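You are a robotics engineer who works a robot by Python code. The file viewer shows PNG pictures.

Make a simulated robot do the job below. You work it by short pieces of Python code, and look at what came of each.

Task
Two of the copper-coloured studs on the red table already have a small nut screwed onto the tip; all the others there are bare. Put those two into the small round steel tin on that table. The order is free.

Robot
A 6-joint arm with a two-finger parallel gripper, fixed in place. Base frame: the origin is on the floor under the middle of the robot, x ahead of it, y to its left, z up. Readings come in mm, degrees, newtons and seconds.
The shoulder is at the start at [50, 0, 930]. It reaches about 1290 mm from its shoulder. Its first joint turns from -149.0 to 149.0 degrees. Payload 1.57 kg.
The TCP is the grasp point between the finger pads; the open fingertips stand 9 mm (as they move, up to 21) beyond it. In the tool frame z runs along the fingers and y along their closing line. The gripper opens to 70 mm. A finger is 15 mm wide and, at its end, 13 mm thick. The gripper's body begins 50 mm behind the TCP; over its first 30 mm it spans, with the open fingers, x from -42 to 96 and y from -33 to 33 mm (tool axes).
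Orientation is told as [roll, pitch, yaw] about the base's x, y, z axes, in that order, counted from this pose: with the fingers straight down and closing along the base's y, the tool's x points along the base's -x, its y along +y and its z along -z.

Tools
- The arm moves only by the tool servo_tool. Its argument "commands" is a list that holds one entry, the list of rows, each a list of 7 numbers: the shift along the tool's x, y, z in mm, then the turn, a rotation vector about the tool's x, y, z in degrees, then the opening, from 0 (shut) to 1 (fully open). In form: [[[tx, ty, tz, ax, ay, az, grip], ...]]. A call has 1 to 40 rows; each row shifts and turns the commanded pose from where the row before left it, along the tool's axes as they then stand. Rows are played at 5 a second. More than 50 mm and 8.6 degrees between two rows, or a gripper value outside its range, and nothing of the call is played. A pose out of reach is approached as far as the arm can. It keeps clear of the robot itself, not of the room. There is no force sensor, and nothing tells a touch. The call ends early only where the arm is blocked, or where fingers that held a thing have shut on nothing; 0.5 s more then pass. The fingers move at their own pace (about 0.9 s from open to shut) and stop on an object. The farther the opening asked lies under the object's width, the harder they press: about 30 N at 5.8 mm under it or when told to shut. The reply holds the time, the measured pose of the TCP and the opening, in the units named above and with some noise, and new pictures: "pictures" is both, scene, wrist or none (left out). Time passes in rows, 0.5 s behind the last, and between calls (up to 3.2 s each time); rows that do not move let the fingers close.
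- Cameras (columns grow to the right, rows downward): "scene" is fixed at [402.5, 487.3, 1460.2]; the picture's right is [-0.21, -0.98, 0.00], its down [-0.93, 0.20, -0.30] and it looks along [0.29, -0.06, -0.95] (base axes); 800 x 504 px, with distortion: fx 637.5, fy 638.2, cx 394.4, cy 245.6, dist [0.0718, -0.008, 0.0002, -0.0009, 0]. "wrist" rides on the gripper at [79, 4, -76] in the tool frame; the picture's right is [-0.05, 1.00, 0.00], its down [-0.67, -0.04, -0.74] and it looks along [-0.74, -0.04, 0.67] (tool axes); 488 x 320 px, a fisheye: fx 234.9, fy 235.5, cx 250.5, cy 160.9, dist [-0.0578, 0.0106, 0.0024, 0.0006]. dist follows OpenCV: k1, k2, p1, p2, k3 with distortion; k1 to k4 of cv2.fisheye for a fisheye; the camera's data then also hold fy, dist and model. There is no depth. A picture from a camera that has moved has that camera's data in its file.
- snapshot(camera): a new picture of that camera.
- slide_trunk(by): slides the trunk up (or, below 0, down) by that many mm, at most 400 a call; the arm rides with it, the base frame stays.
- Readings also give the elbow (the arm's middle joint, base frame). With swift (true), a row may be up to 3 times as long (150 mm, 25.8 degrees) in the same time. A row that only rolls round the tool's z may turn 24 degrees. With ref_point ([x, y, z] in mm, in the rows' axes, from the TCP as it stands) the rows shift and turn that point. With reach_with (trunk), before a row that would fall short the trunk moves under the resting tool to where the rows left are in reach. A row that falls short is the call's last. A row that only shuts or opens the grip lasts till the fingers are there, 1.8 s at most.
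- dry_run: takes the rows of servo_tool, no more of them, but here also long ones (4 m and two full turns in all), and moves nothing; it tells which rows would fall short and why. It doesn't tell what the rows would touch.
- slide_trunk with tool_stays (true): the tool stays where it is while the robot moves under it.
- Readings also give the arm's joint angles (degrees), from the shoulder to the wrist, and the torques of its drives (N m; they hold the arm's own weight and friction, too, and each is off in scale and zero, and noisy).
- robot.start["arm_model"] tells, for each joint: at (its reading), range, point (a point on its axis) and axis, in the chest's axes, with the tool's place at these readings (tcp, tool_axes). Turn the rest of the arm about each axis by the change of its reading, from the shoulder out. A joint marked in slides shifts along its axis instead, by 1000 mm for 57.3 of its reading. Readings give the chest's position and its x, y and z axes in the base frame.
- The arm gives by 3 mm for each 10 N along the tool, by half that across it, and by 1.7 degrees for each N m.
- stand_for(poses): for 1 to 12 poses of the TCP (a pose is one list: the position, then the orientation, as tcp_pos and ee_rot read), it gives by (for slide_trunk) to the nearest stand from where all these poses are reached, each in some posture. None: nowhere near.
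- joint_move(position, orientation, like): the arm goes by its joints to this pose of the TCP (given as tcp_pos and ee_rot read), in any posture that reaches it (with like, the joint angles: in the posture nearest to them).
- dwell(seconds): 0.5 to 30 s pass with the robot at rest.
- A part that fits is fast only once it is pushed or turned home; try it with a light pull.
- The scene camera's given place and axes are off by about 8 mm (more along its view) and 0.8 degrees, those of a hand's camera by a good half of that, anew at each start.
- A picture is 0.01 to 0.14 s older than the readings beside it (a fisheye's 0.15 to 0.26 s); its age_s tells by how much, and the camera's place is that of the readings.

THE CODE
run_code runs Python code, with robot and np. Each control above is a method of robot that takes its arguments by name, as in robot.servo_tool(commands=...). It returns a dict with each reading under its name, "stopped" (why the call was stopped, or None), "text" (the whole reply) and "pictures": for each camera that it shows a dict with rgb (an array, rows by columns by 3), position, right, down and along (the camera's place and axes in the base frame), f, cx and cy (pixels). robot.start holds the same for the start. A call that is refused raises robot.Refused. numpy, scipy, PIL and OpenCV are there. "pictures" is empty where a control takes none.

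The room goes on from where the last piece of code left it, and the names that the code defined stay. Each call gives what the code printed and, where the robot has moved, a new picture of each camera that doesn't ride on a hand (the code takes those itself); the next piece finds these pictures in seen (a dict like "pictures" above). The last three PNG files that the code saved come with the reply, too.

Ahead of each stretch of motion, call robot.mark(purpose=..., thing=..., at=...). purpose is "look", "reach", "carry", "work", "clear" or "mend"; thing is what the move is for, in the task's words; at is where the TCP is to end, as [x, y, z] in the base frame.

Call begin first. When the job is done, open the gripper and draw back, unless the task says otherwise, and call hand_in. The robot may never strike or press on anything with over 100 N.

Request:
begin()

```text
The code runs in /workdir/runs/start0.
clock: 0.0
tcp_pos: [673.3, 30.0, 744.5]
ee_rot: [0.1, 0.0, 0.1]
gripper_width: 69.7
joint angles: [-2.8, 0.0, 4.2, 4.2, 0.0, -90.0, 2.8]
joint torques: [-0.06, -0.05, -0.04, 0.05, 0.0, 0.01, 0.04]
elbow: [576.5, 27.5, 929.7]
trunk travel left (down, up): [-425.0, 545.0]
chest position: [-0.1, 0.1, 929.4]
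chest axes: [[1.0, 0.0, -0.0001], [0.0, 1.0, 0.0], [0.0001, 0.0, 1.0]]
at 0 s; pictures: scene
```

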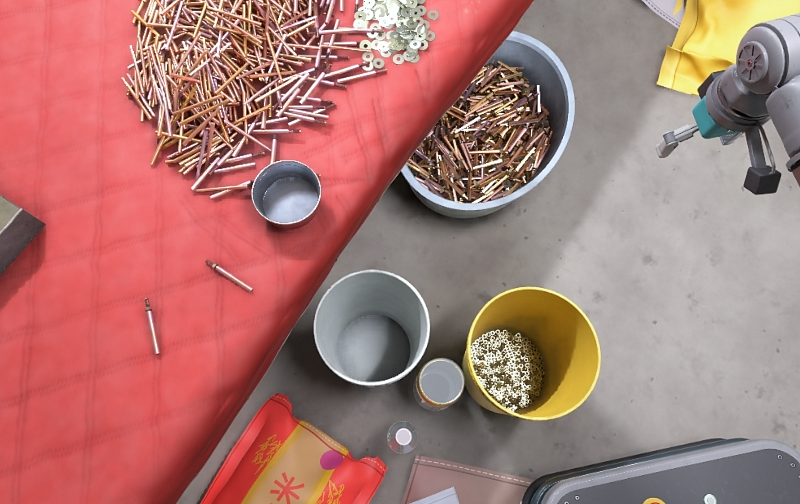

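```python
import cv2, json
from PIL import Image
s=robot.start
for k,v in s.items():
    if k not in('pictures','text'): print(k,v)
print(s['pictures'].keys())
p=s['pictures']['scene']
print({k:v for k,v in p.items() if k!='rgb'})
im=p['rgb']
Image.fromarray(im).save('scene0.png')
Image.fromarray(im[130:380,110:360]).resize((1000,1000),Image.BICUBIC).save('crop.png')
w=robot.snapshot(camera='wrist')
pw=w['pictures']['wrist']
print({k:v for k,v in pw.items() if k!='rgb'})
Image.fromarray(pw['rgb']).resize((976,640),Image.BICUBIC).save('wrist.png')
```

```text
stopped None
clock 0.0
tcp_pos [673.3, 30.0, 744.5]
ee_rot [0.1, 0.0, 0.1]
gripper_width 69.7
joint angles [-2.8, 0.0, 4.2, 4.2, 0.0, -90.0, 2.8]
joint torques [-0.06, -0.05, -0.04, 0.05, 0.0, 0.01, 0.04]
elbow [576.5, 27.5, 929.7]
trunk travel left (down, up) [-425.0, 545.0]
chest position [-0.1, 0.1, 929.4]
chest axes [[1.0, 0.0, -0.0001], [0.0, 1.0, 0.0], [0.0001, 0.0, 1.0]]
arm_model {'at': [-2.82, 0.0, 4.15, 4.15, 0.0, -90.0, 2.81], 'range': [[-147.0, 147.0], [0.0, 0.0], [0.0, 18.0], [0.0, 18.0], [-164.0, 164.0], [-115.0, 115.0], [-172.0, 172.0]], 'point': [[49.9, 0.0, -109.8], [49.9, 0.0, 0.2], [481.9, 21.3, 0.2], [574.3, 25.8, 0.2], [574.3, 25.8, 0.2], [674.2, 30.7, 0.2], [674.2, 30.8, -64.8]], 'axis': [[0.0001, 0.0, -1.0], [0.0, 0.0, 0.0], [0.9988, 0.0492, 0.0001], [0.9988, 0.0492, 0.0001], [0.9988, 0.0492, 0.0001], [0.0492, -0.9988, -0.0001], [0.0001, 0.0001, -1.0]], 'slides': [False, False, True, True, False, False, False], 'tcp': [674.2, 30.8, -185.9], 'tool_axes': [[-1.0, -0.0002, -0.0001], [-0.0002, 1.0, 0.0001], [0.0001, 0.0001, -1.0]]}
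dict_keys(['scene', 'wrist'])
{'position': array([ 402.5,  487.3, 1460.2]), 'right': array([-0.2083, -0.9781,  0.    ]), 'down': array([-0.9329,  0.1987, -0.3002]), 'along': array([ 0.2936, -0.0625, -0.9539]), 'f': 637.5, 'cx': 394.4, 'cy': 245.6, 'fy': 638.2, 'dist': array([ 0.0718, -0.008 ,  0.0002, -0.0009,  0.    ]), 'model': 'radial', 'age_s': 0.087}
{'position': array([596.,  36., 820.]), 'right': array([ 5.350e-02,  9.986e-01, -7.000e-04]), 'down': array([ 0.6666, -0.0352,  0.7447]), 'along': array([ 0.7435, -0.0402, -0.6674]), 'f': 234.9, 'cx': 250.5, 'cy': 160.9, 'fy': 235.5, 'dist': array([-0.0578,  0.0106,  0.0024,  0.0006]), 'model': 'fisheye', 'age_s': 0.236}
at 0 s; pictures: scene0.png, crop.png, wrist.png
```

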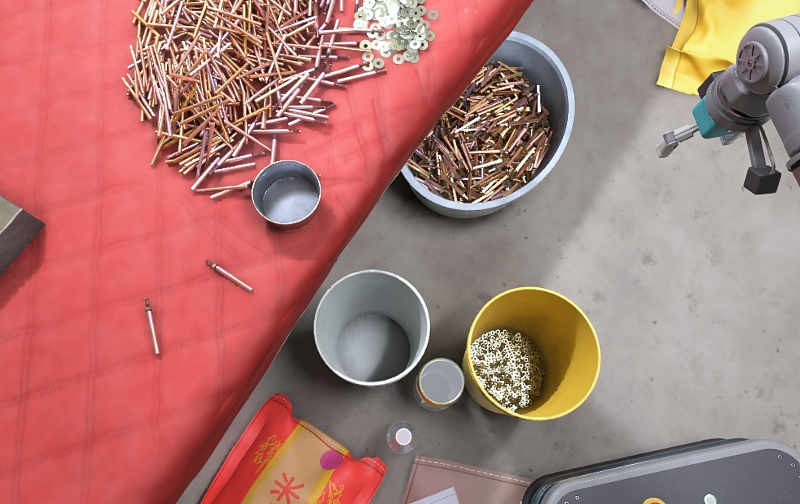

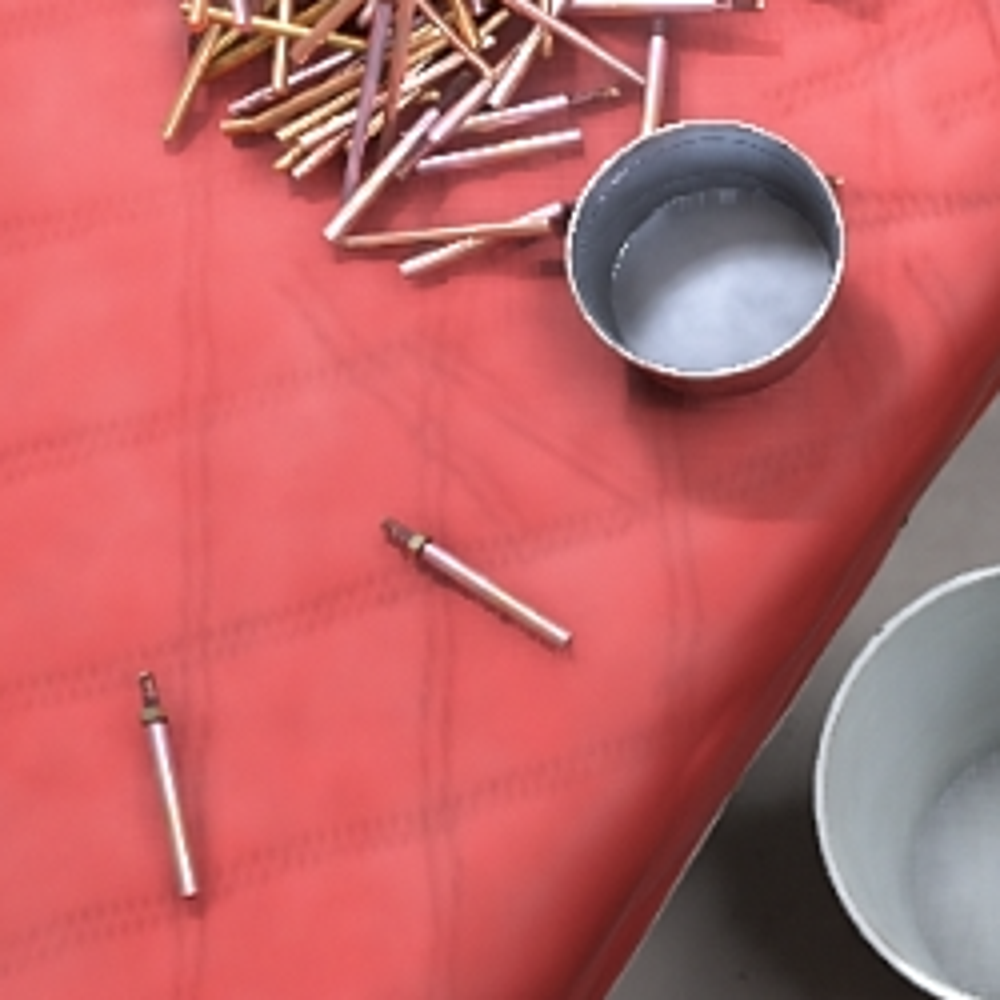

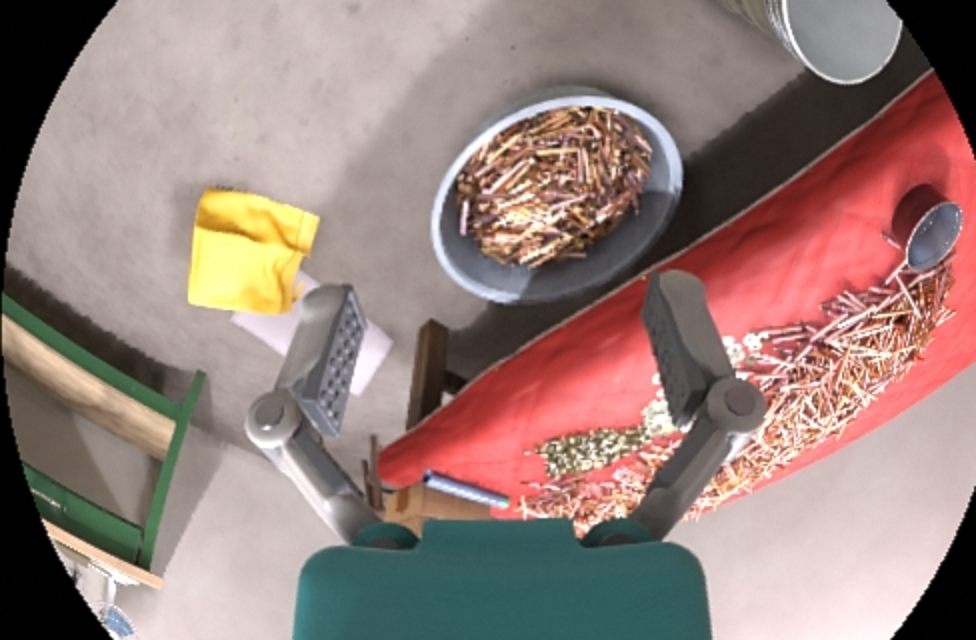

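```python
def ray(p,uv):
    K=np.array([[p['f'],0,p['cx']],[0,p['fy'],p['cy']],[0,0,1.]])
    pts=np.array(uv,float).reshape(-1,1,2)
    if p['model']=='fisheye': n=cv2.fisheye.undistortPoints(pts,K,np.array(p['dist'],float))
    else: n=cv2.undistortPoints(pts,K,np.array(p['dist'],float))
    n=n.reshape(-1,2)
    d=n[:,:1]*p['right']+n[:,1:]*p['down']+p['along']
    d/=np.linalg.norm(d,axis=1,keepdims=True)
    return d.squeeze()
def proj(p,X):
    X=np.array(X,float).reshape(-1,3)-p['position']
    c=np.stack([X@p['right'],X@p['down'],X@p['along']],1)
    K=np.array([[p['f'],0,p['cx']],[0,p['fy'],p['cy']],[0,0,1.]])
    if p['model']=='fisheye': uv,_=cv2.fisheye.projectPoints(c.reshape(-1,1,3),np.zeros(3),np.zeros(3),K,np.array(p['dist'],float))
    else: uv,_=cv2.projectPoints(c.reshape(-1,1,3),np.zeros(3),np.zeros(3),K,np.array(p['dist'],float))
    return uv.reshape(-1,2).squeeze()
def onz(p,uv,z):
    d=ray(p,uv).reshape(-1,3); t=(z-p['position'][2])/d[:,2]
    return (p['position']+d*t[:,None]).squeeze()
def tri(obs):
    A=np.zeros((3,3));b=np.zeros(3)
    for p,uv in obs:
        d=ray(p,uv);M=np.eye(3)-np.outer(d,d);A+=M;b+=M@p['position']
    X=np.linalg.solve(A,b)
    return X,[np.linalg.norm(np.cross(X-p['position'],ray(p,uv))) for p,uv in obs]
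ps0=p;pw0=pw
print(tri([(ps0,(286.2,192.2)),(pw0,(466.7,117.7))]))
Image.fromarray(pw['rgb'][60:200,360:488]).resize((896,980),Image.BICUBIC).save('wc.png')
Image.fromarray(im[0:250,550:800]).resize((1000,1000),Image.BICUBIC).save('crop.png')
print(proj(ps0,[[673.3,30,744.5],[673.3,65,735.5],[673.3,-5,735.5]]))
print(proj(pw0,[[673.3,30,744.5],[673.3,65,735.5],[673.3,-5,735.5]]))
```

```text
(array([831.55136551, 577.8753285 , 484.49666562]), [np.float64(1.7109445110209347), np.float64(1.7109445110208914)])
[[714.99169736 139.95758871]
 [683.66921063 148.97232688]
 [739.21315334 137.67321022]]
[[246.58481763 151.13608593]
 [317.10206766 135.88664672]
 [178.73066214 141.40652959]]
at 0 s; pictures: wc.png, crop.png
```

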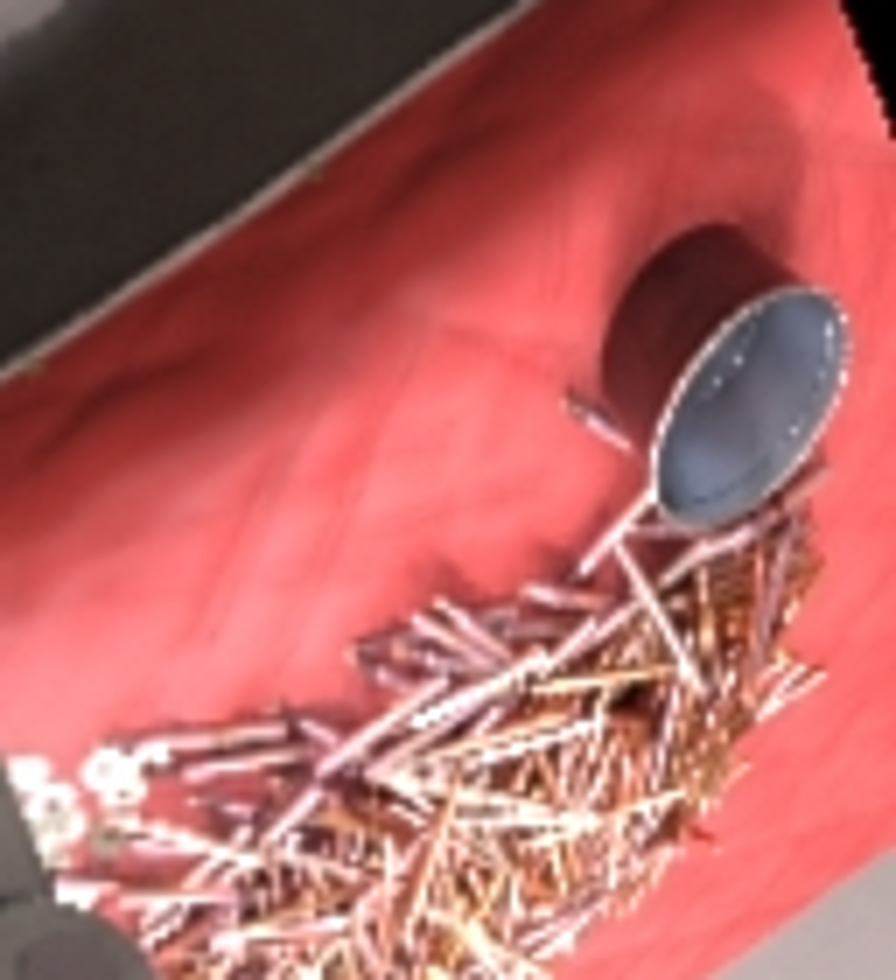

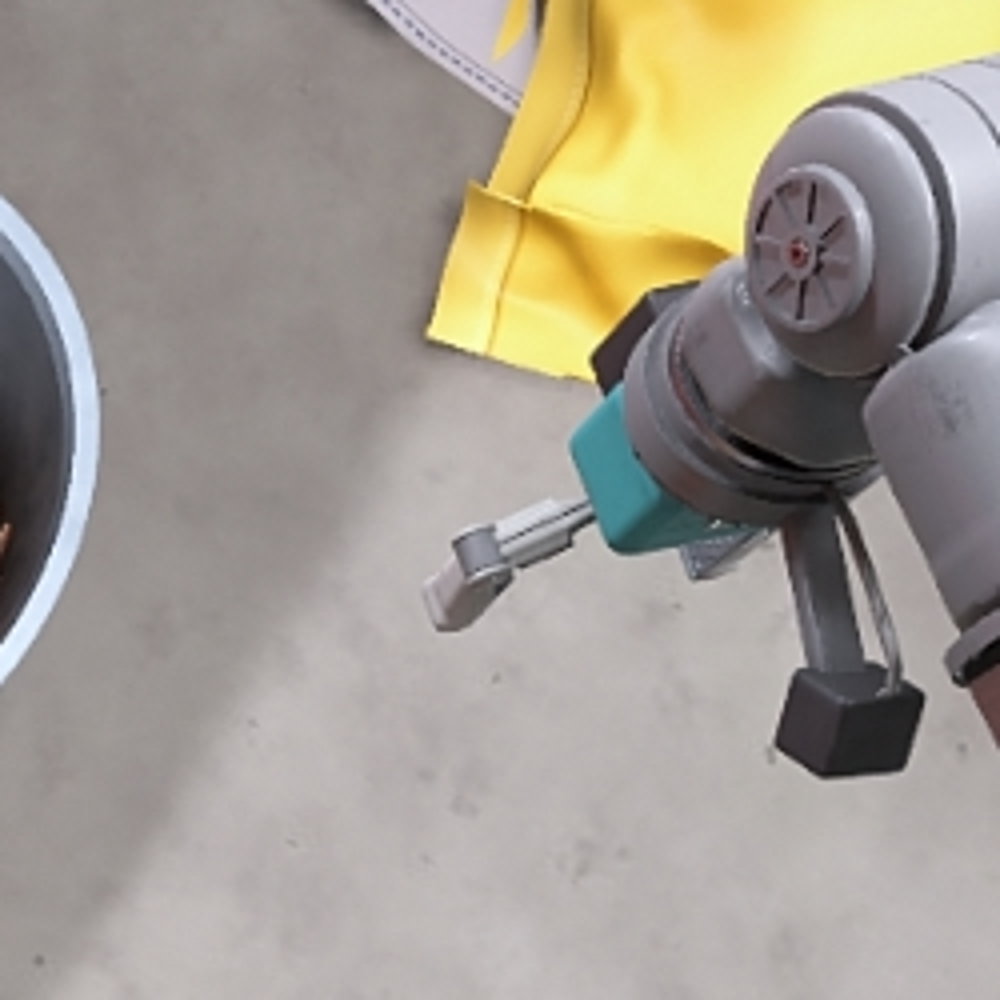

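```python
# stud tip near tin, stud ends
print(tri([(ps0,(110+838/4,130+181/4)),(pw0,(360+566/7,60+400/7))]))
print(tri([(ps0,(110+659/4,130+36/4)),(pw0,(360+583/7,60+570/7))]))
print(tri([(ps0,(386,70)),(pw0,(360+120/7,60+745/7))]))
A_px=[(110+385/4-.5,130+524/4-.5),(110+569/4-.5,130+640/4-.5)]
B_px=[(110+146/4-.5,130+673/4-.5),(110+189/4-.5,130+895/4-.5)]
for z in (410,425,440):
    for n,P in (('A',A_px),('B',B_px)):
        e=onz(ps0,P,z);d=e[0]-e[1]
        print(z,n,e.round(1).tolist(),e.mean(0).round(1),np.linalg.norm(d).round(1),np.degrees(np.arctan2(d[1],d[0])).round(1))
print(onz(ps0,[(251.5,192),(320.7,192),(286,160),(286,223.8)],485))
print(robot.stand_for(poses=[[745,700,430,0,0,47],[690,835,430,0,0,0],[831,578,560,0,0,30],[673,30,744,0,0,0]]))
```

```text
(array([870.20776363, 520.43086284, 441.39865746]), [np.float64(2.15445169717439), np.float64(2.154451697174663)])
(array([953.28222178, 584.36171868, 445.59480181]), [np.float64(3.210487368724117), np.float64(3.210487368724097)])
(array([1048.64922963,  364.12495286,  445.9901462 ]), [np.float64(4.050351932151189), np.float64(4.050351932151431)])
410 A [[766.7, 738.2, 410.0], [700.1, 669.4, 410.0]] [733.4 703.8 410. ] 95.7 45.9
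410 B [[723.0, 841.8, 410.0], [627.3, 833.2, 410.0]] [675.1 837.5 410. ] 96.1 5.1
425 A [[761.5, 734.6, 425.0], [695.8, 666.8, 425.0]] [728.6 700.7 425. ] 94.4 45.9
425 B [[718.4, 836.7, 425.0], [624.1, 828.3, 425.0]] [671.2 832.5 425. ] 94.7 5.1
440 A [[756.3, 731.0, 440.0], [691.6, 664.2, 440.0]] [723.9 697.6 440. ] 93.0 45.9
440 B [[713.8, 831.6, 440.0], [620.8, 823.3, 440.0]] [667.3 827.5 440. ] 93.3 5.1
[[841.48148281 633.36725418 485.        ]
 [818.17372508 522.69917431 485.        ]
 [886.56358851 569.07447359 485.        ]
 [775.27536329 587.14156543 485.        ]]
{'stopped': None, 'text': 'by: None', 'by': None, 'pictures': {}}
at 0 s; pictures: scene
```

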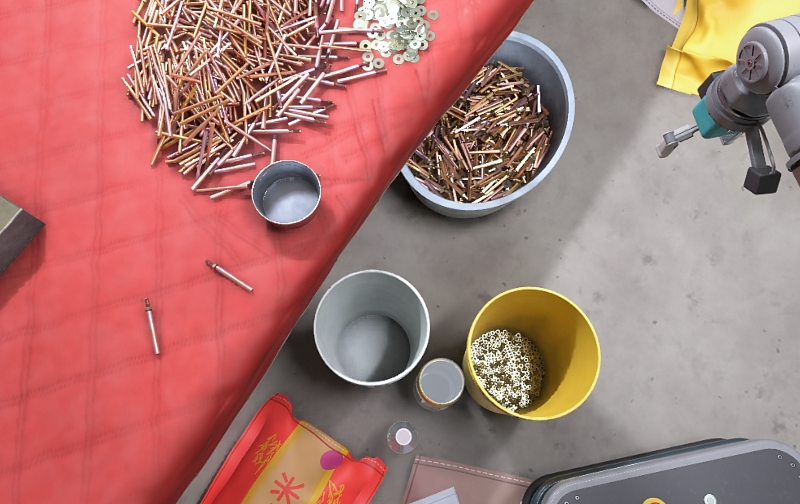

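```python
for dz in (20,40,60,100,150,300,-40,-80):
    r=robot.dry_run(commands=[[[0,0,dz,0,0,0,1]]]);print(dz,r['text'])
for P in ([[724,698,440,0,0,46]],[[724,698,440,0,0,46],[724,698,480,0,0,46]],[[724,698,440,0,0,46],[724,698,520,0,0,46]],[[724,698,440,0,0,46],[724,698,540,0,0,46]],[[724,698,440,0,0,46],[724,698,560,0,0,46]],[[667,827,440,0,0,5]]):
    print(P,robot.stand_for(poses=P)['text'])
```

```text
20 would fall short: row 1 (row 1: the arm can't take that pose from this posture; short by 20.0 mm and 0.0 degrees; no clear posture reaches the last pose from here; with reach_with the robot looks for a place from which the rows are in reach)
40 would fall short: row 1 (row 1: the arm can't take that pose from this posture; short by 40.0 mm and 0.0 degrees; no clear posture reaches the last pose from here; with reach_with the robot looks for a place from which the rows are in reach)
60 would fall short: row 1 (row 1: the arm can't take that pose from this posture; short by 60.0 mm and 0.0 degrees; no clear posture reaches the last pose from here; with reach_with the robot looks for a place from which the rows are in reach)
100 would fall short: row 1 (row 1: the arm can't take that pose from this posture; short by 100.0 mm and 0.0 degrees; the last pose is in reach with the trunk moved by -100.0 mm; with reach_with the robot looks for a place from which the rows are in reach)
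150 would fall short: row 1 (row 1: the arm can't take that pose from this posture; short by 150.0 mm and 0.0 degrees; the last pose is in reach with the trunk moved by -150.0 mm; with reach_with the robot looks for a place from which the rows are in reach)
300 would fall short: row 1 (row 1: the arm can't take that pose from this posture; short by 300.0 mm and 0.0 degrees; the last pose is in reach with the trunk moved by -300.0 mm; with reach_with the robot looks for a place from which the rows are in reach)
-40 would fall short: row 1 (row 1: the arm can't take that pose from this posture; short by 40.0 mm and 0.0 degrees; no clear posture reaches the last pose from here; with reach_with the robot looks for a place from which the rows are in reach)
-80 would fall short: row 1 (row 1: the arm can't take that pose from this posture; short by 80.0 mm and 0.0 degrees; no clear posture reaches the last pose from here; with reach_with the robot looks for a place from which the rows are in reach)
[[724, 698, 440, 0, 0, 46]] by: None
[[724, 698, 440, 0, 0, 46], [724, 698, 480, 0, 0, 46]] by: None
[[724, 698, 440, 0, 0, 46], [724, 698, 520, 0, 0, 46]] by: None
[[724, 698, 440, 0, 0, 46], [724, 698, 540, 0, 0, 46]] by: None
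[[724, 698, 440, 0, 0, 46], [724, 698, 560, 0, 0, 46]] by: None
[[667, 827, 440, 0, 0, 5]] by: None
at 0 s; pictures: scene
```

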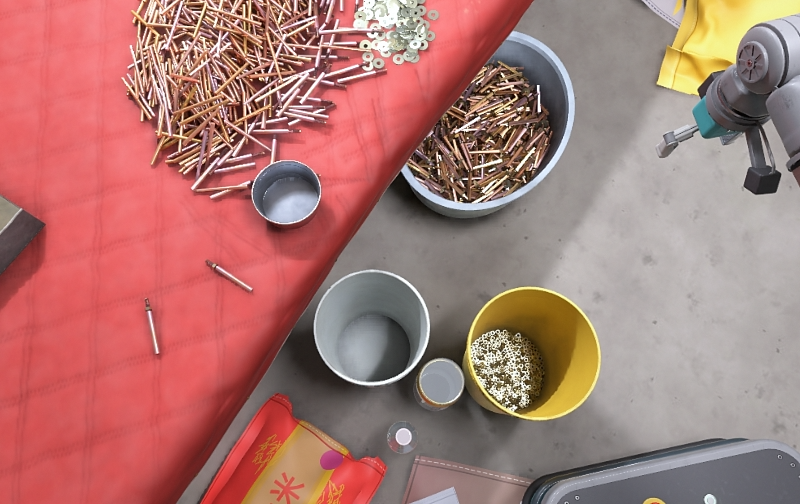

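```python
from scipy.spatial.transform import Rotation as Rot
R0=np.diag([-1.,1,-1])
def Rtool(rpy): return Rot.from_euler('xyz',rpy,degrees=True).as_matrix()@R0
st={'pos':np.array([673.6,30.3,744.3]),'yaw':0.0,'g':1.0}
log=[]
def show(r): print({k:r[k] for k in ('stopped','clock','tcp_pos','ee_rot','gripper_width','joint angles','joint torques','chest position') if k in r})
def plan(xy,yaw,g,vmax=45,wmax=7,nmin=2):
    p0=st['pos'][:2].copy();d=np.array(xy,float)-p0;dy=yaw-st['yaw']
    n=nmin
    while True:
        w=np.array([min(1,(i+.7)/3,(n-i-.3)/3) for i in range(n)]);w/=w.sum()
        if w.max()*np.linalg.norm(d)<=vmax and w.max()*abs(dy)<=wmax:break
        n+=1
    rows=[];y=st['yaw'];s=0
    for wi in w:
        t=Rtool([0,0,y]).T@np.r_[d*wi,0];s+=wi
        rows.append([float(t[0]),float(t[1]),0.,0.,0.,float(-dy*wi),float(np.clip(st['g']+(g-st['g'])*s,0,1))]);y+=dy*wi
    return rows
def go(xy,yaw,g,**k):
    rows=plan(xy,yaw,g,**k)
    dr=robot.dry_run(commands=[rows])['text']
    if 'fall short' in dr and 'would fall short: row' in dr: print('NOT MOVED',dr);return
    r=robot.servo_tool(commands=[rows]);show(r)
    st['pos'][:2]=xy;st['yaw']=yaw;st['g']=g;st['r']=r
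    return r
def vert(z):
    r=robot.slide_trunk(by=float(z-st['pos'][2]));show(r);st['pos'][2]=z;st['r']=r;return r
def wsnap(name,sc=2):
    w=robot.snapshot(camera='wrist');p=w['pictures']['wrist']
    p['st']=dict(pos=st['pos'].copy(),yaw=st['yaw']);p['r']={k:v for k,v in st.get('r',{}).items() if k!='pictures'}
    Image.fromarray(p['rgb']).resize((488*sc,320*sc),Image.BICUBIC).save(name+'.png');return p
print(w['text'])
print(robot.dry_run(commands=[plan([716,588],40,0.45)])['text'])
robot.mark(purpose='reach',thing='stud with a nut (the one nearer the tin)',at=[724,698,457])
vert(575)
pw1=wsnap('w1')
go([716,588],40,0.45)
pw2=wsnap('w2',3)
print(pw2['position'],pw2['along'])
```

```text
taken
every row is in reach
{'stopped': None, 'clock': 2.2, 'tcp_pos': [674.6, 30.9, 575.5], 'ee_rot': [0.1, 0.0, 0.1], 'gripper_width': 69.7, 'joint angles': [-2.8, 0.0, 4.2, 4.2, 0.0, -90.0, 2.8], 'joint torques': [-0.2, -0.05, 0.19, 0.35, 0.0, -0.02, 0.02], 'chest position': [0.4, 0.4, 759.3]}
{'stopped': None, 'clock': 5.9, 'tcp_pos': [716.3, 588.6, 574.5], 'ee_rot': [-0.3, 0.0, 40.0], 'gripper_width': 31.0, 'joint angles': [-41.5, 0.0, 11.7, 11.7, -0.3, -90.0, 1.5], 'joint torques': [0.53, -0.01, -0.21, -0.11, 0.09, 0.09, 0.03], 'chest position': [0.4, 0.5, 759.8]}
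[653.6 542.8 650.9] [ 0.5973  0.4463 -0.6664]
at 6 s; pictures: scene, w1.png, w2.png
```

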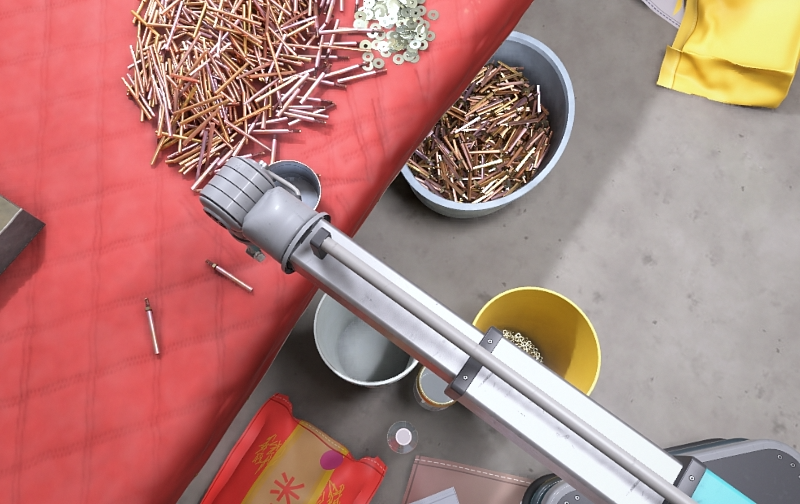

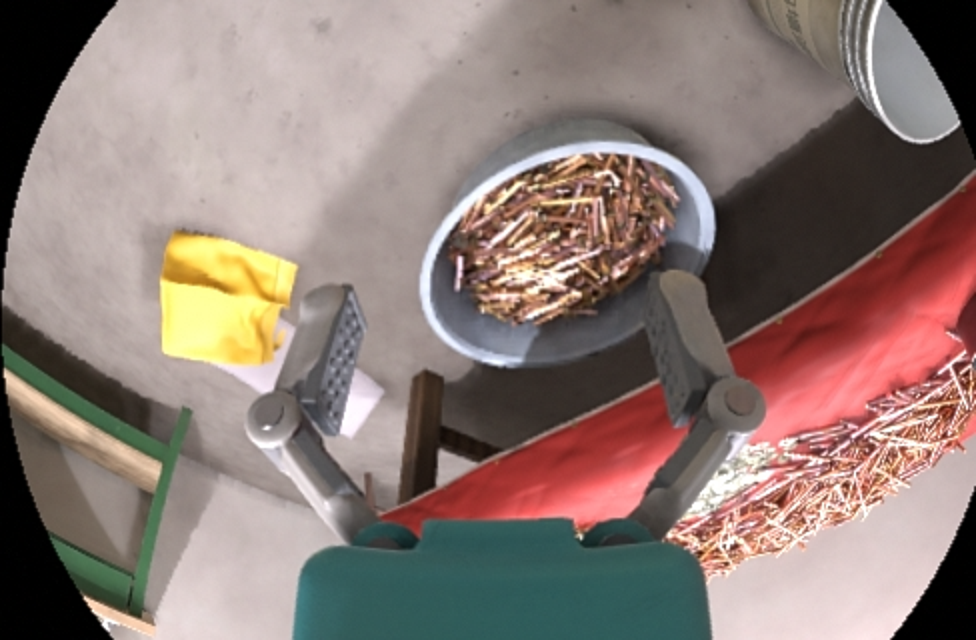

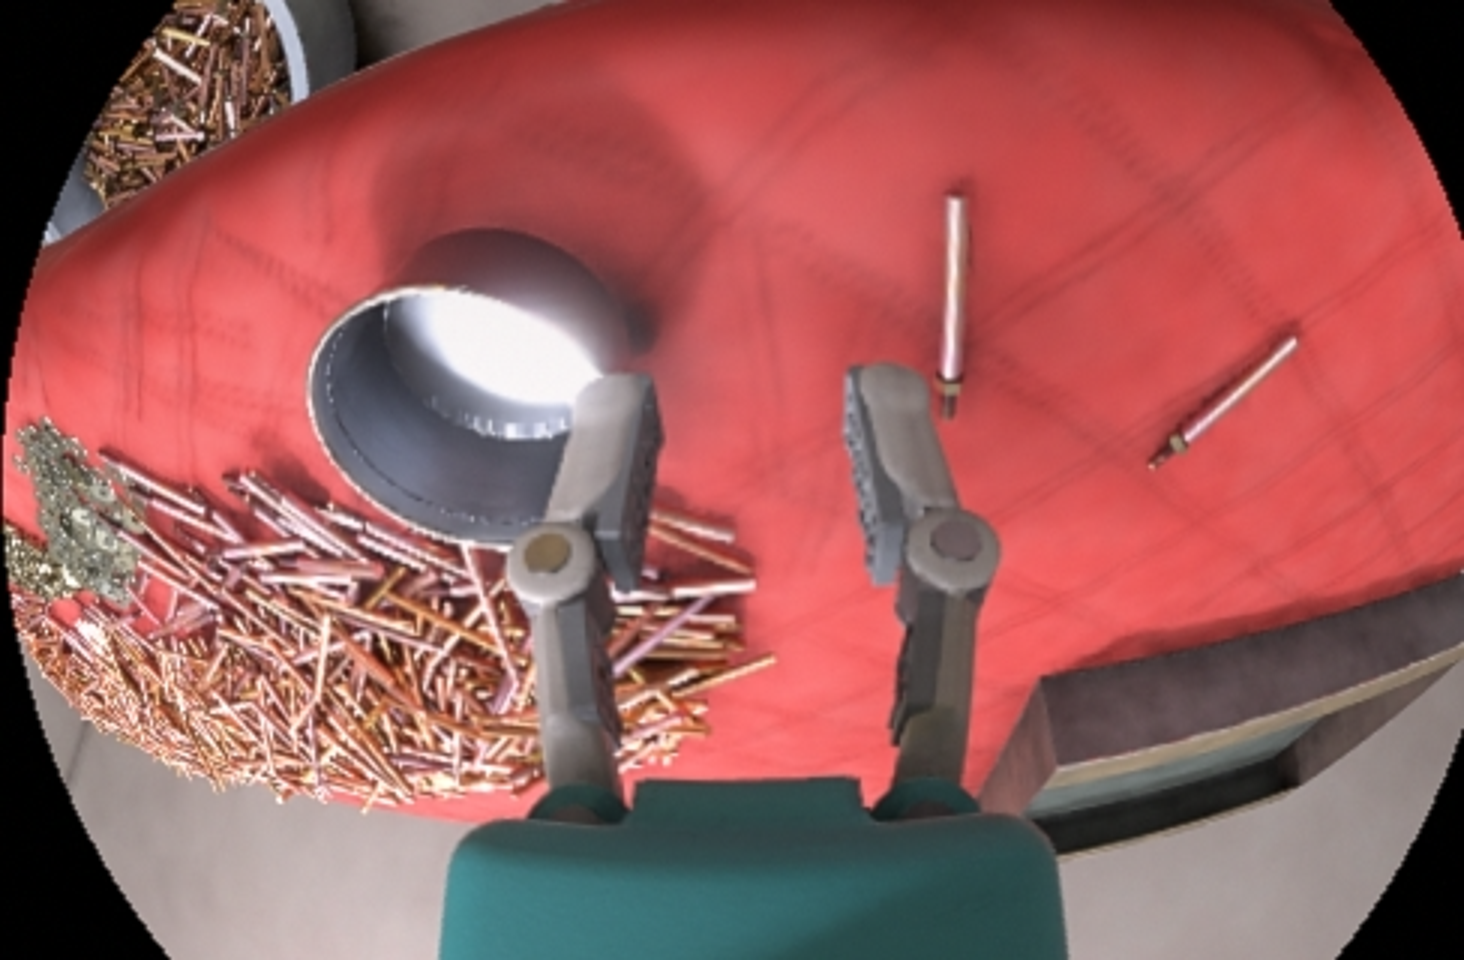

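```python
def wavg(name,n=6,sc=3):
    ps=[wsnap(name,1) for _ in range(n)]
    p=dict(ps[-1]);p['rgb']=np.mean([q['rgb'].astype(float) for q in ps],0).round().astype(np.uint8)
    print('pos spread',np.std([q['position'] for q in ps],0),np.std([q['along'] for q in ps],0))
    for k in('position','right','down','along'):p[k]=np.mean([q[k] for q in ps],0)
    Image.fromarray(p['rgb']).resize((488*sc,320*sc),Image.BICUBIC).save(name+'.png');return p
def crop(p,x0,y0,x1,y1,sc,name):
    Image.fromarray(p['rgb'][y0:y1,x0:x1]).resize(((x1-x0)*sc,(y1-y0)*sc),Image.BICUBIC).save(name+'.png')
pw2=wavg('w2')
f3=lambda x,y:(x/3-.5,y/3-.5)
f4=lambda x,y:(110+x/4-.5,130+y/4-.5)
for n,a,b in (('Atip',f4(385,524),f3(948,417)),('Aend',f4(569,640),f3(956,196)),('Anut',f4(416,544),f3(950,387)),('Btip',f4(146,673),f3(1150,466)),('Bend',f4(189,895),f3(1294,341)),('Bnut',f4(152,714),f3(1178,445)),('p1',f4(168,138),f3(775,659)),('p2',f4(328,236),f3(755,585)),('p3',f4(402,270),f3(733,536))):
    print(n,tri([(ps0,a),(pw2,b)]))
crop(pw2,300,50,450,170,8,'c1')
crop(pw2,90,65,270,230,6,'c2')
```

```text
pos spread [0.00000000e+00 1.13686838e-13 0.00000000e+00] [0. 0. 0.]
Atip (array([762.71444601, 733.27892676, 428.74142081]), [np.float64(2.4713126180119347), np.float64(2.471312618011812)])
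Aend (array([696.00978598, 667.7676382 , 412.00533299]), [np.float64(3.54974503584037), np.float64(3.5497450358401923)])
Anut (array([751.7157147, 722.4807363, 426.6671023]), [np.float64(2.0897983958844115), np.float64(2.089798395884699)])
Btip (array([712.68336253, 831.04968429, 441.48551641]), [np.float64(0.6443601309563901), np.float64(0.6443601309563053)])
Bend (array([616.04349444, 819.8487056 , 445.07617081]), [np.float64(3.923261489258991), np.float64(3.923261489258953)])
Bnut (array([694.51369635, 829.85473552, 442.2472316 ]), [np.float64(1.221417919244461), np.float64(1.2214179192443322)])
p1 (array([950.33977711, 792.12482526, 447.30210792]), [np.float64(8.041150407751452), np.float64(8.041150407751612)])
p2 (array([890.84487782, 731.33182428, 448.04790335]), [np.float64(7.797555354153263), np.float64(7.797555354153229)])
p3 (array([872.60647943, 704.32030563, 440.10607959]), [np.float64(7.995971124347278), np.float64(7.995971124347399)])
at 6 s; pictures: w2.png, c1.png, c2.png
```

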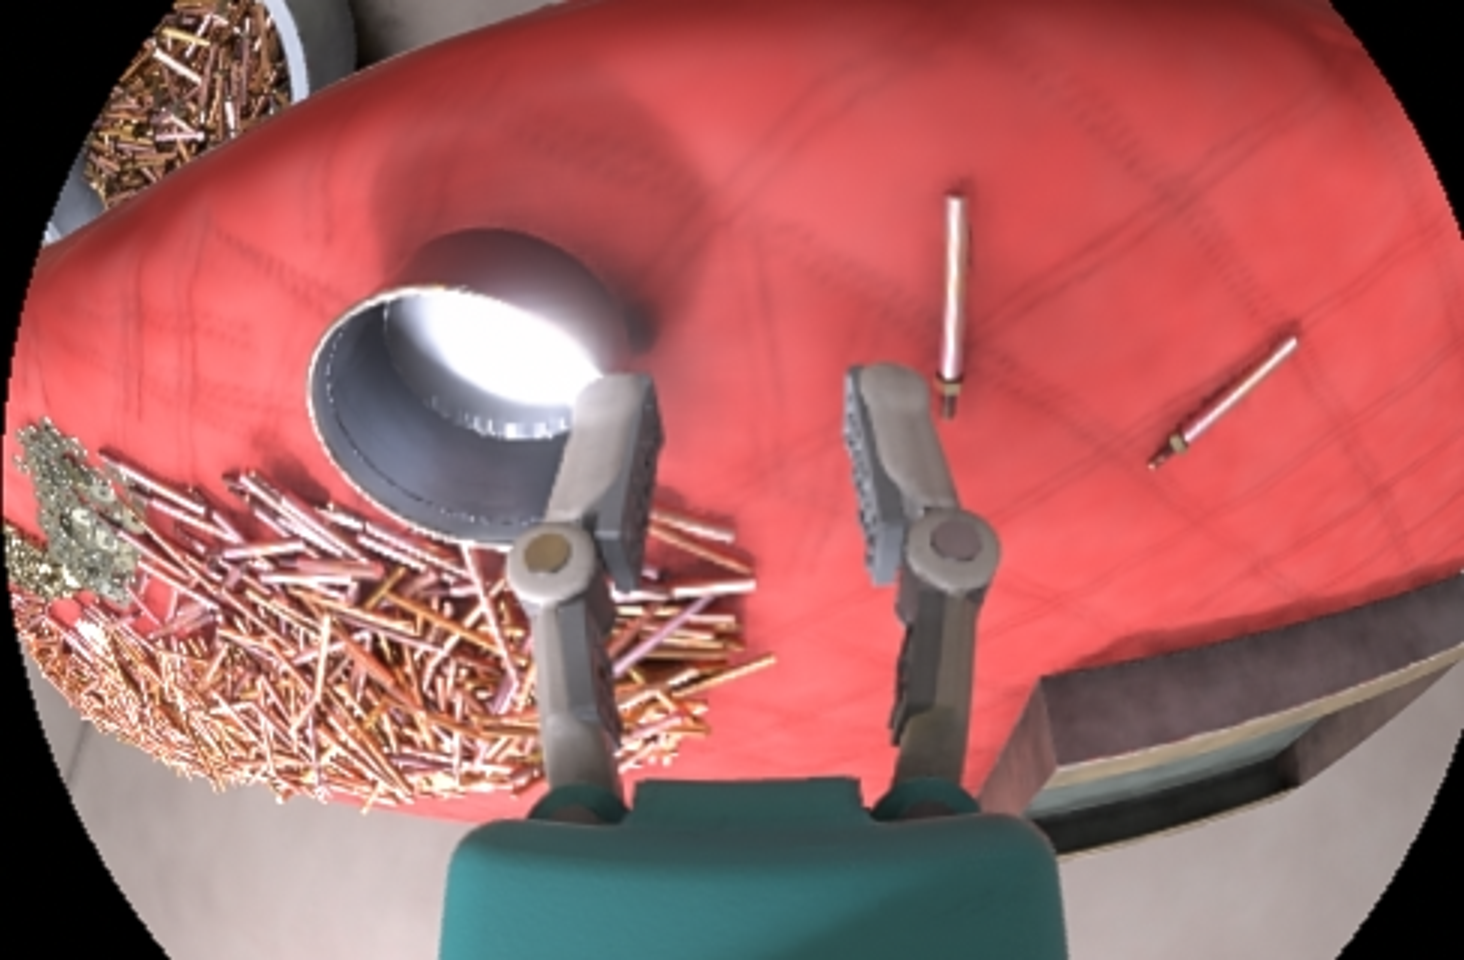

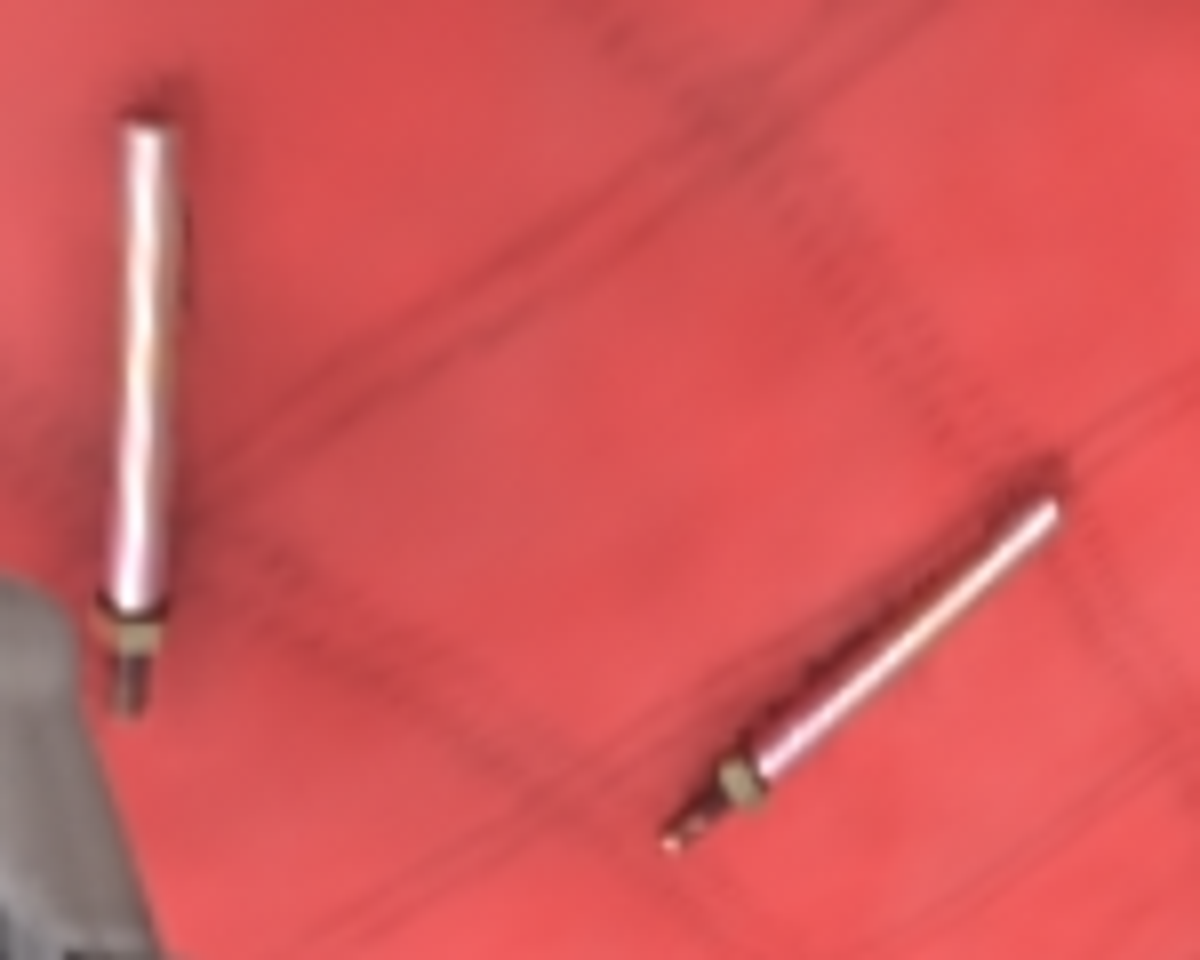

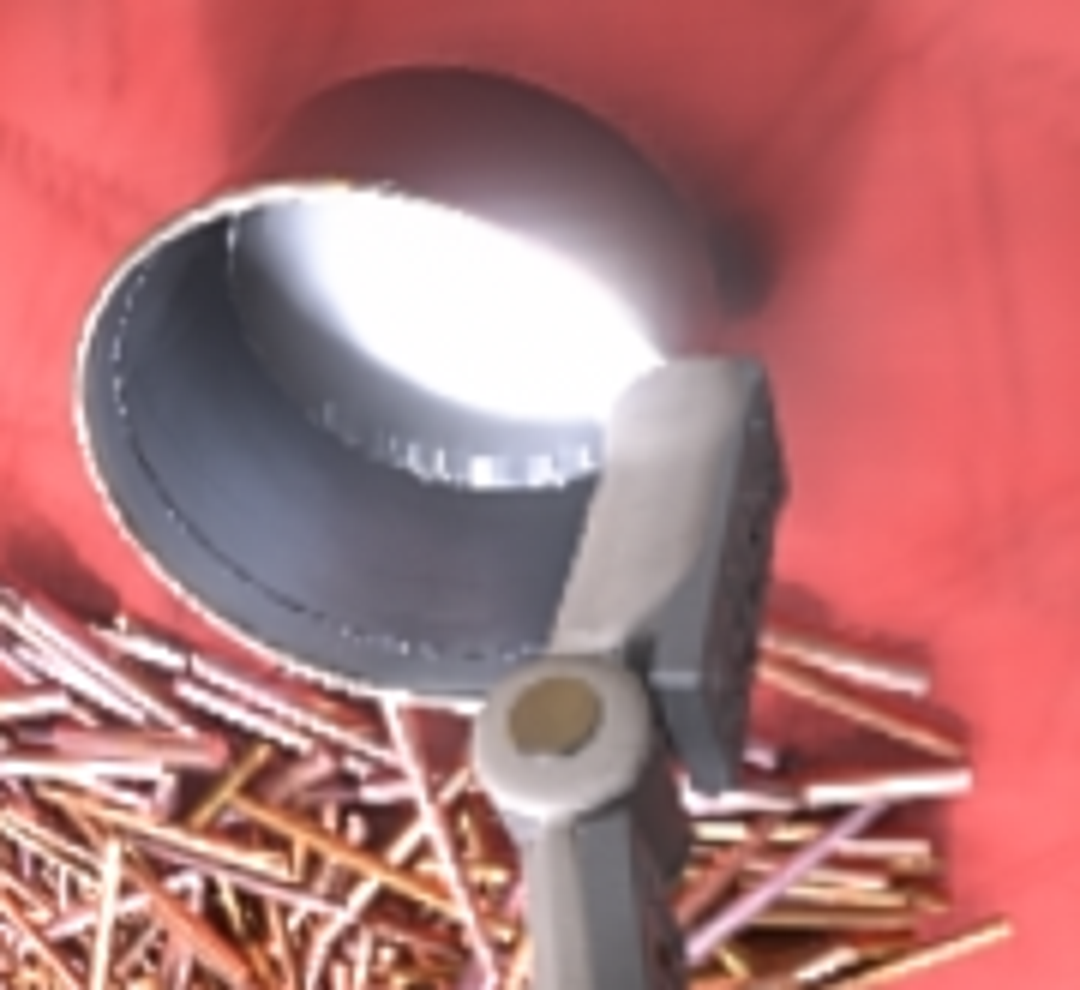

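```python
from scipy.optimize import least_squares
fc=lambda x0,y0,sc:(lambda x,y:(x0+x/sc-.5,y0+y/sc-.5))
g1=fc(300,50,8);g2=fc(90,65,6);g0=fc(360,60,7)
cams={'s':ps0,'w0':pw0,'w2':pw2}
obs={'Atip':{'s':f4(385,524),'w2':g1(127,712)},'Aend':{'s':f4(569,640),'w2':g1(148,120)},'Anut':{'s':f4(416,544),'w2':g1(131,630)},
'Btip':{'s':f4(146,673),'w2':g1(668,845)},'Bend':{'s':f4(189,895),'w2':g1(1052,503)},'Bnut':{'s':f4(152,714),'w2':g1(742,780)},
'p1':{'s':f4(168,138),'w2':g2(1005,930)},'p2':{'s':f4(328,236),'w2':g2(968,778)},'p3':{'s':f4(402,270),'w2':g2(925,683)},
'p4':{'s':f4(838,181),'w0':g0(566,400)},'p5':{'s':(386,70),'w0':g0(120,745),'w2':f3(100,453)}}
rim={'s':[f4(568,250),f4(842,250),f4(705,122),f4(705,376),f4(610,158),f4(805,163),f4(800,340),f4(607,338)],
'w2':[g2(80,380),g2(130,262),g2(230,200),g2(310,186),g2(110,505),g2(190,605),g2(290,668),g2(420,703)],
'w0':[g0(655,470),g0(700,527),g0(846,340),g0(800,288),g0(700,358),g0(800,460)]}
def adj(p,x,wrist):
    q=dict(p);M=np.stack([p['right'],p['down'],p['along']],1)
    q['position']=p['position']+M@x[:3];M2=M@Rot.from_rotvec(np.radians(x[3:6])).as_matrix()
    q['right'],q['down'],q['along']=M2.T;return q
def BA(verbose=True,extra=None):
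    names=list(obs);wn=[c for c in cams if c!='s']
    X0=np.array([tri([(cams[c],uv) for c,uv in obs[n].items()])[0] for n in names])
    x0=np.r_[np.zeros(12+6*len(wn)),831,578,490,56,X0.ravel()];o=12+6*len(wn)
    def mk(x):
        C={'s':adj(cams['s'],x[:6],0)}
        for i,c in enumerate(wn):C[c]=adj(cams[c],x[6:12]+x[12+6*i:18+6*i],1)
        return C
    def res(x):
        C=mk(x);X=dict(zip(names,x[o+4:].reshape(-1,3)));r=[x[:3]/[6,6,10],x[3:6]/.7,x[6:9]/3,x[9:12]/.4]
        for i in range(len(wn)):r+=[x[12+6*i:15+6*i]/.4,x[15+6*i:18+6*i]/.08]
        for n in names:
            for c,uv in obs[n].items():r.append((proj(C[c],X[n])-uv)/.6)
        t=x[o:o+4]
        for c,P in rim.items():
            Q=onz(C[c],P,t[2]);d=Q[:,:2]-t[:2];Qc=np.c_[t[:2]+d/np.linalg.norm(d,axis=1,keepdims=True)*t[3],np.full(len(Q),t[2])]
            r.append(np.sign(np.linalg.norm(d,axis=1)-t[3])*np.linalg.norm(proj(C[c],Qc)-P,axis=1)/.6)
        zs=np.array([X[n][2] for n in names if n[0] in 'AB']);r.append((zs-zs.mean())/1.2)
        if extra:r.append(extra(x,C,X))
        return np.concatenate(r)
    s=least_squares(res,x0,loss='soft_l1');x=s.x;cov=np.linalg.inv(s.jac.T@s.jac);sd=np.sqrt(np.diag(cov))
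    C=mk(x);X=dict(zip(names,x[o+4:].reshape(-1,3)))
    if verbose:
        print('cost',s.cost,'scene',x[:6].round(2),'wrist',x[6:12].round(2),sd[6:12].round(2));print('tin',x[o:o+4].round(1),sd[o:o+4].round(1))
        for i,n in enumerate(names):print(n,X[n].round(1),sd[o+4+3*i:o+7+3*i].round(1),{c:(proj(C[c],X[n])-uv).round(1).tolist() for c,uv in obs[n].items()})
    return x,C,X,x[o:o+4]
xb,C,X,tin=BA()
for k in 'AB':
    d=X[k+'tip']-X[k+'end'];print(k,(X[k+'tip']+X[k+'end'])/2,np.linalg.norm(d),np.degrees(np.arctan2(d[1],d[0])))
```

```text
cost 9.144166771482984 scene [ 2.37 -1.9  11.88 -0.05  0.92 -0.16] wrist [ 0.2   0.37 -0.37  0.59  0.44  0.23] [2.76 2.92 2.99 0.39 0.29 0.21]
tin [816.8 555.9 506.9  54.1] [4.2 3.5 3.6 0.7]
Atip [743.3 701.5 465.6] [3.8 4.2 4.3] {'s': [0.1, -0.2], 'w2': [0.1, -0.0]}
Aend [680.9 638.2 465.9] [3.3 3.5 4.4] {'s': [-0.2, 0.2], 'w2': [-0.1, -0.0]}
Anut [732.9 690.8 465.7] [3.7 4.1 4.3] {'s': [-0.0, -0.4], 'w2': [0.2, -0.1]}
Btip [701.9 797.9 465.9] [3.7 5.  4.3] {'s': [-0.1, 0.1], 'w2': [-0.1, -0.1]}
Bend [612.8 790.1 465.7] [3.3 4.8 4.3] {'s': [0.1, 0.2], 'w2': [-0.1, 0.2]}
Bnut [685.  797.  465.4] [3.6 5.  4.3] {'s': [0.2, 0.3], 'w2': [-0.1, 0.3]}
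p1 [928.9 767.5 461.9] [5.7 5.1 4.9] {'s': [0.2, -0.3], 'w2': [0.4, -0.1]}
p2 [870.2 708.8 465.4] [5.  4.5 4.6] {'s': [-0.0, 0.0], 'w2': [-0.0, 0.0]}
p3 [850.9 682.3 461.7] [4.9 4.3 4.6] {'s': [-0.0, 0.1], 'w2': [-0.1, 0.0]}
p4 [854.7 500.7 460.4] [4.6 3.8 4.3] {'s': [-0.0, 0.1], 'w0': [-0.1, 0.2]}
p5 [1027.5  349.6  460.8] [5.9 4.8 4.2] {'s': [-0.2, 0.3], 'w0': [-0.8, -0.1], 'w2': [-0.2, 0.4]}
A [712.11690362 669.85663393 465.77952091] 88.96734812221126 45.42202386436046
B [657.37169922 793.98283983 465.80120185] 89.46362303023095 4.9821918282608415
at 6 s; pictures: none, as the robot has not moved
```

```python
robot.mark(purpose='reach',thing='stud with a nut (the one nearer the tin)',at=[712,670,484])
go([712,670],45.4,0.45)
pw3=wavg('w3')
q=adj(pw3,xb[6:12],1)
for n in X:print(n,proj(q,X[n]).round(1))
crop(pw3,200,30,320,150,8,'c1')
```

```text
{'stopped': None, 'clock': 6.8, 'tcp_pos': [711.1, 671.6, 575.4], 'ee_rot': [-0.4, 0.1, 45.3], 'gripper_width': 31.0, 'joint angles': [-45.5, 0.0, 13.2, 13.2, -0.4, -90.1, 0.3], 'joint torques': [0.21, -0.05, 0.15, 0.28, 0.1, 0.08, 0.0], 'chest position': [0.6, 1.2, 760.1]}
pos spread [0.00000000e+00 1.13686838e-13 0.00000000e+00] [1.11022302e-16 0.00000000e+00 0.00000000e+00]
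Atip [250.2 103.6]
Aend [243.9  12.6]
Anut [249.2  90.2]
Btip [340.  132.9]
Bend [399.7  83.6]
Bnut [351.5 123.9]
p1 [201.2 203.3]
p2 [187.3 170.5]
p3 [177.5 150.7]
p4 [57.7 79.8]
p5 [ -4.1 118. ]
at 7 s; pictures: scene, w3.png, c1.png
```

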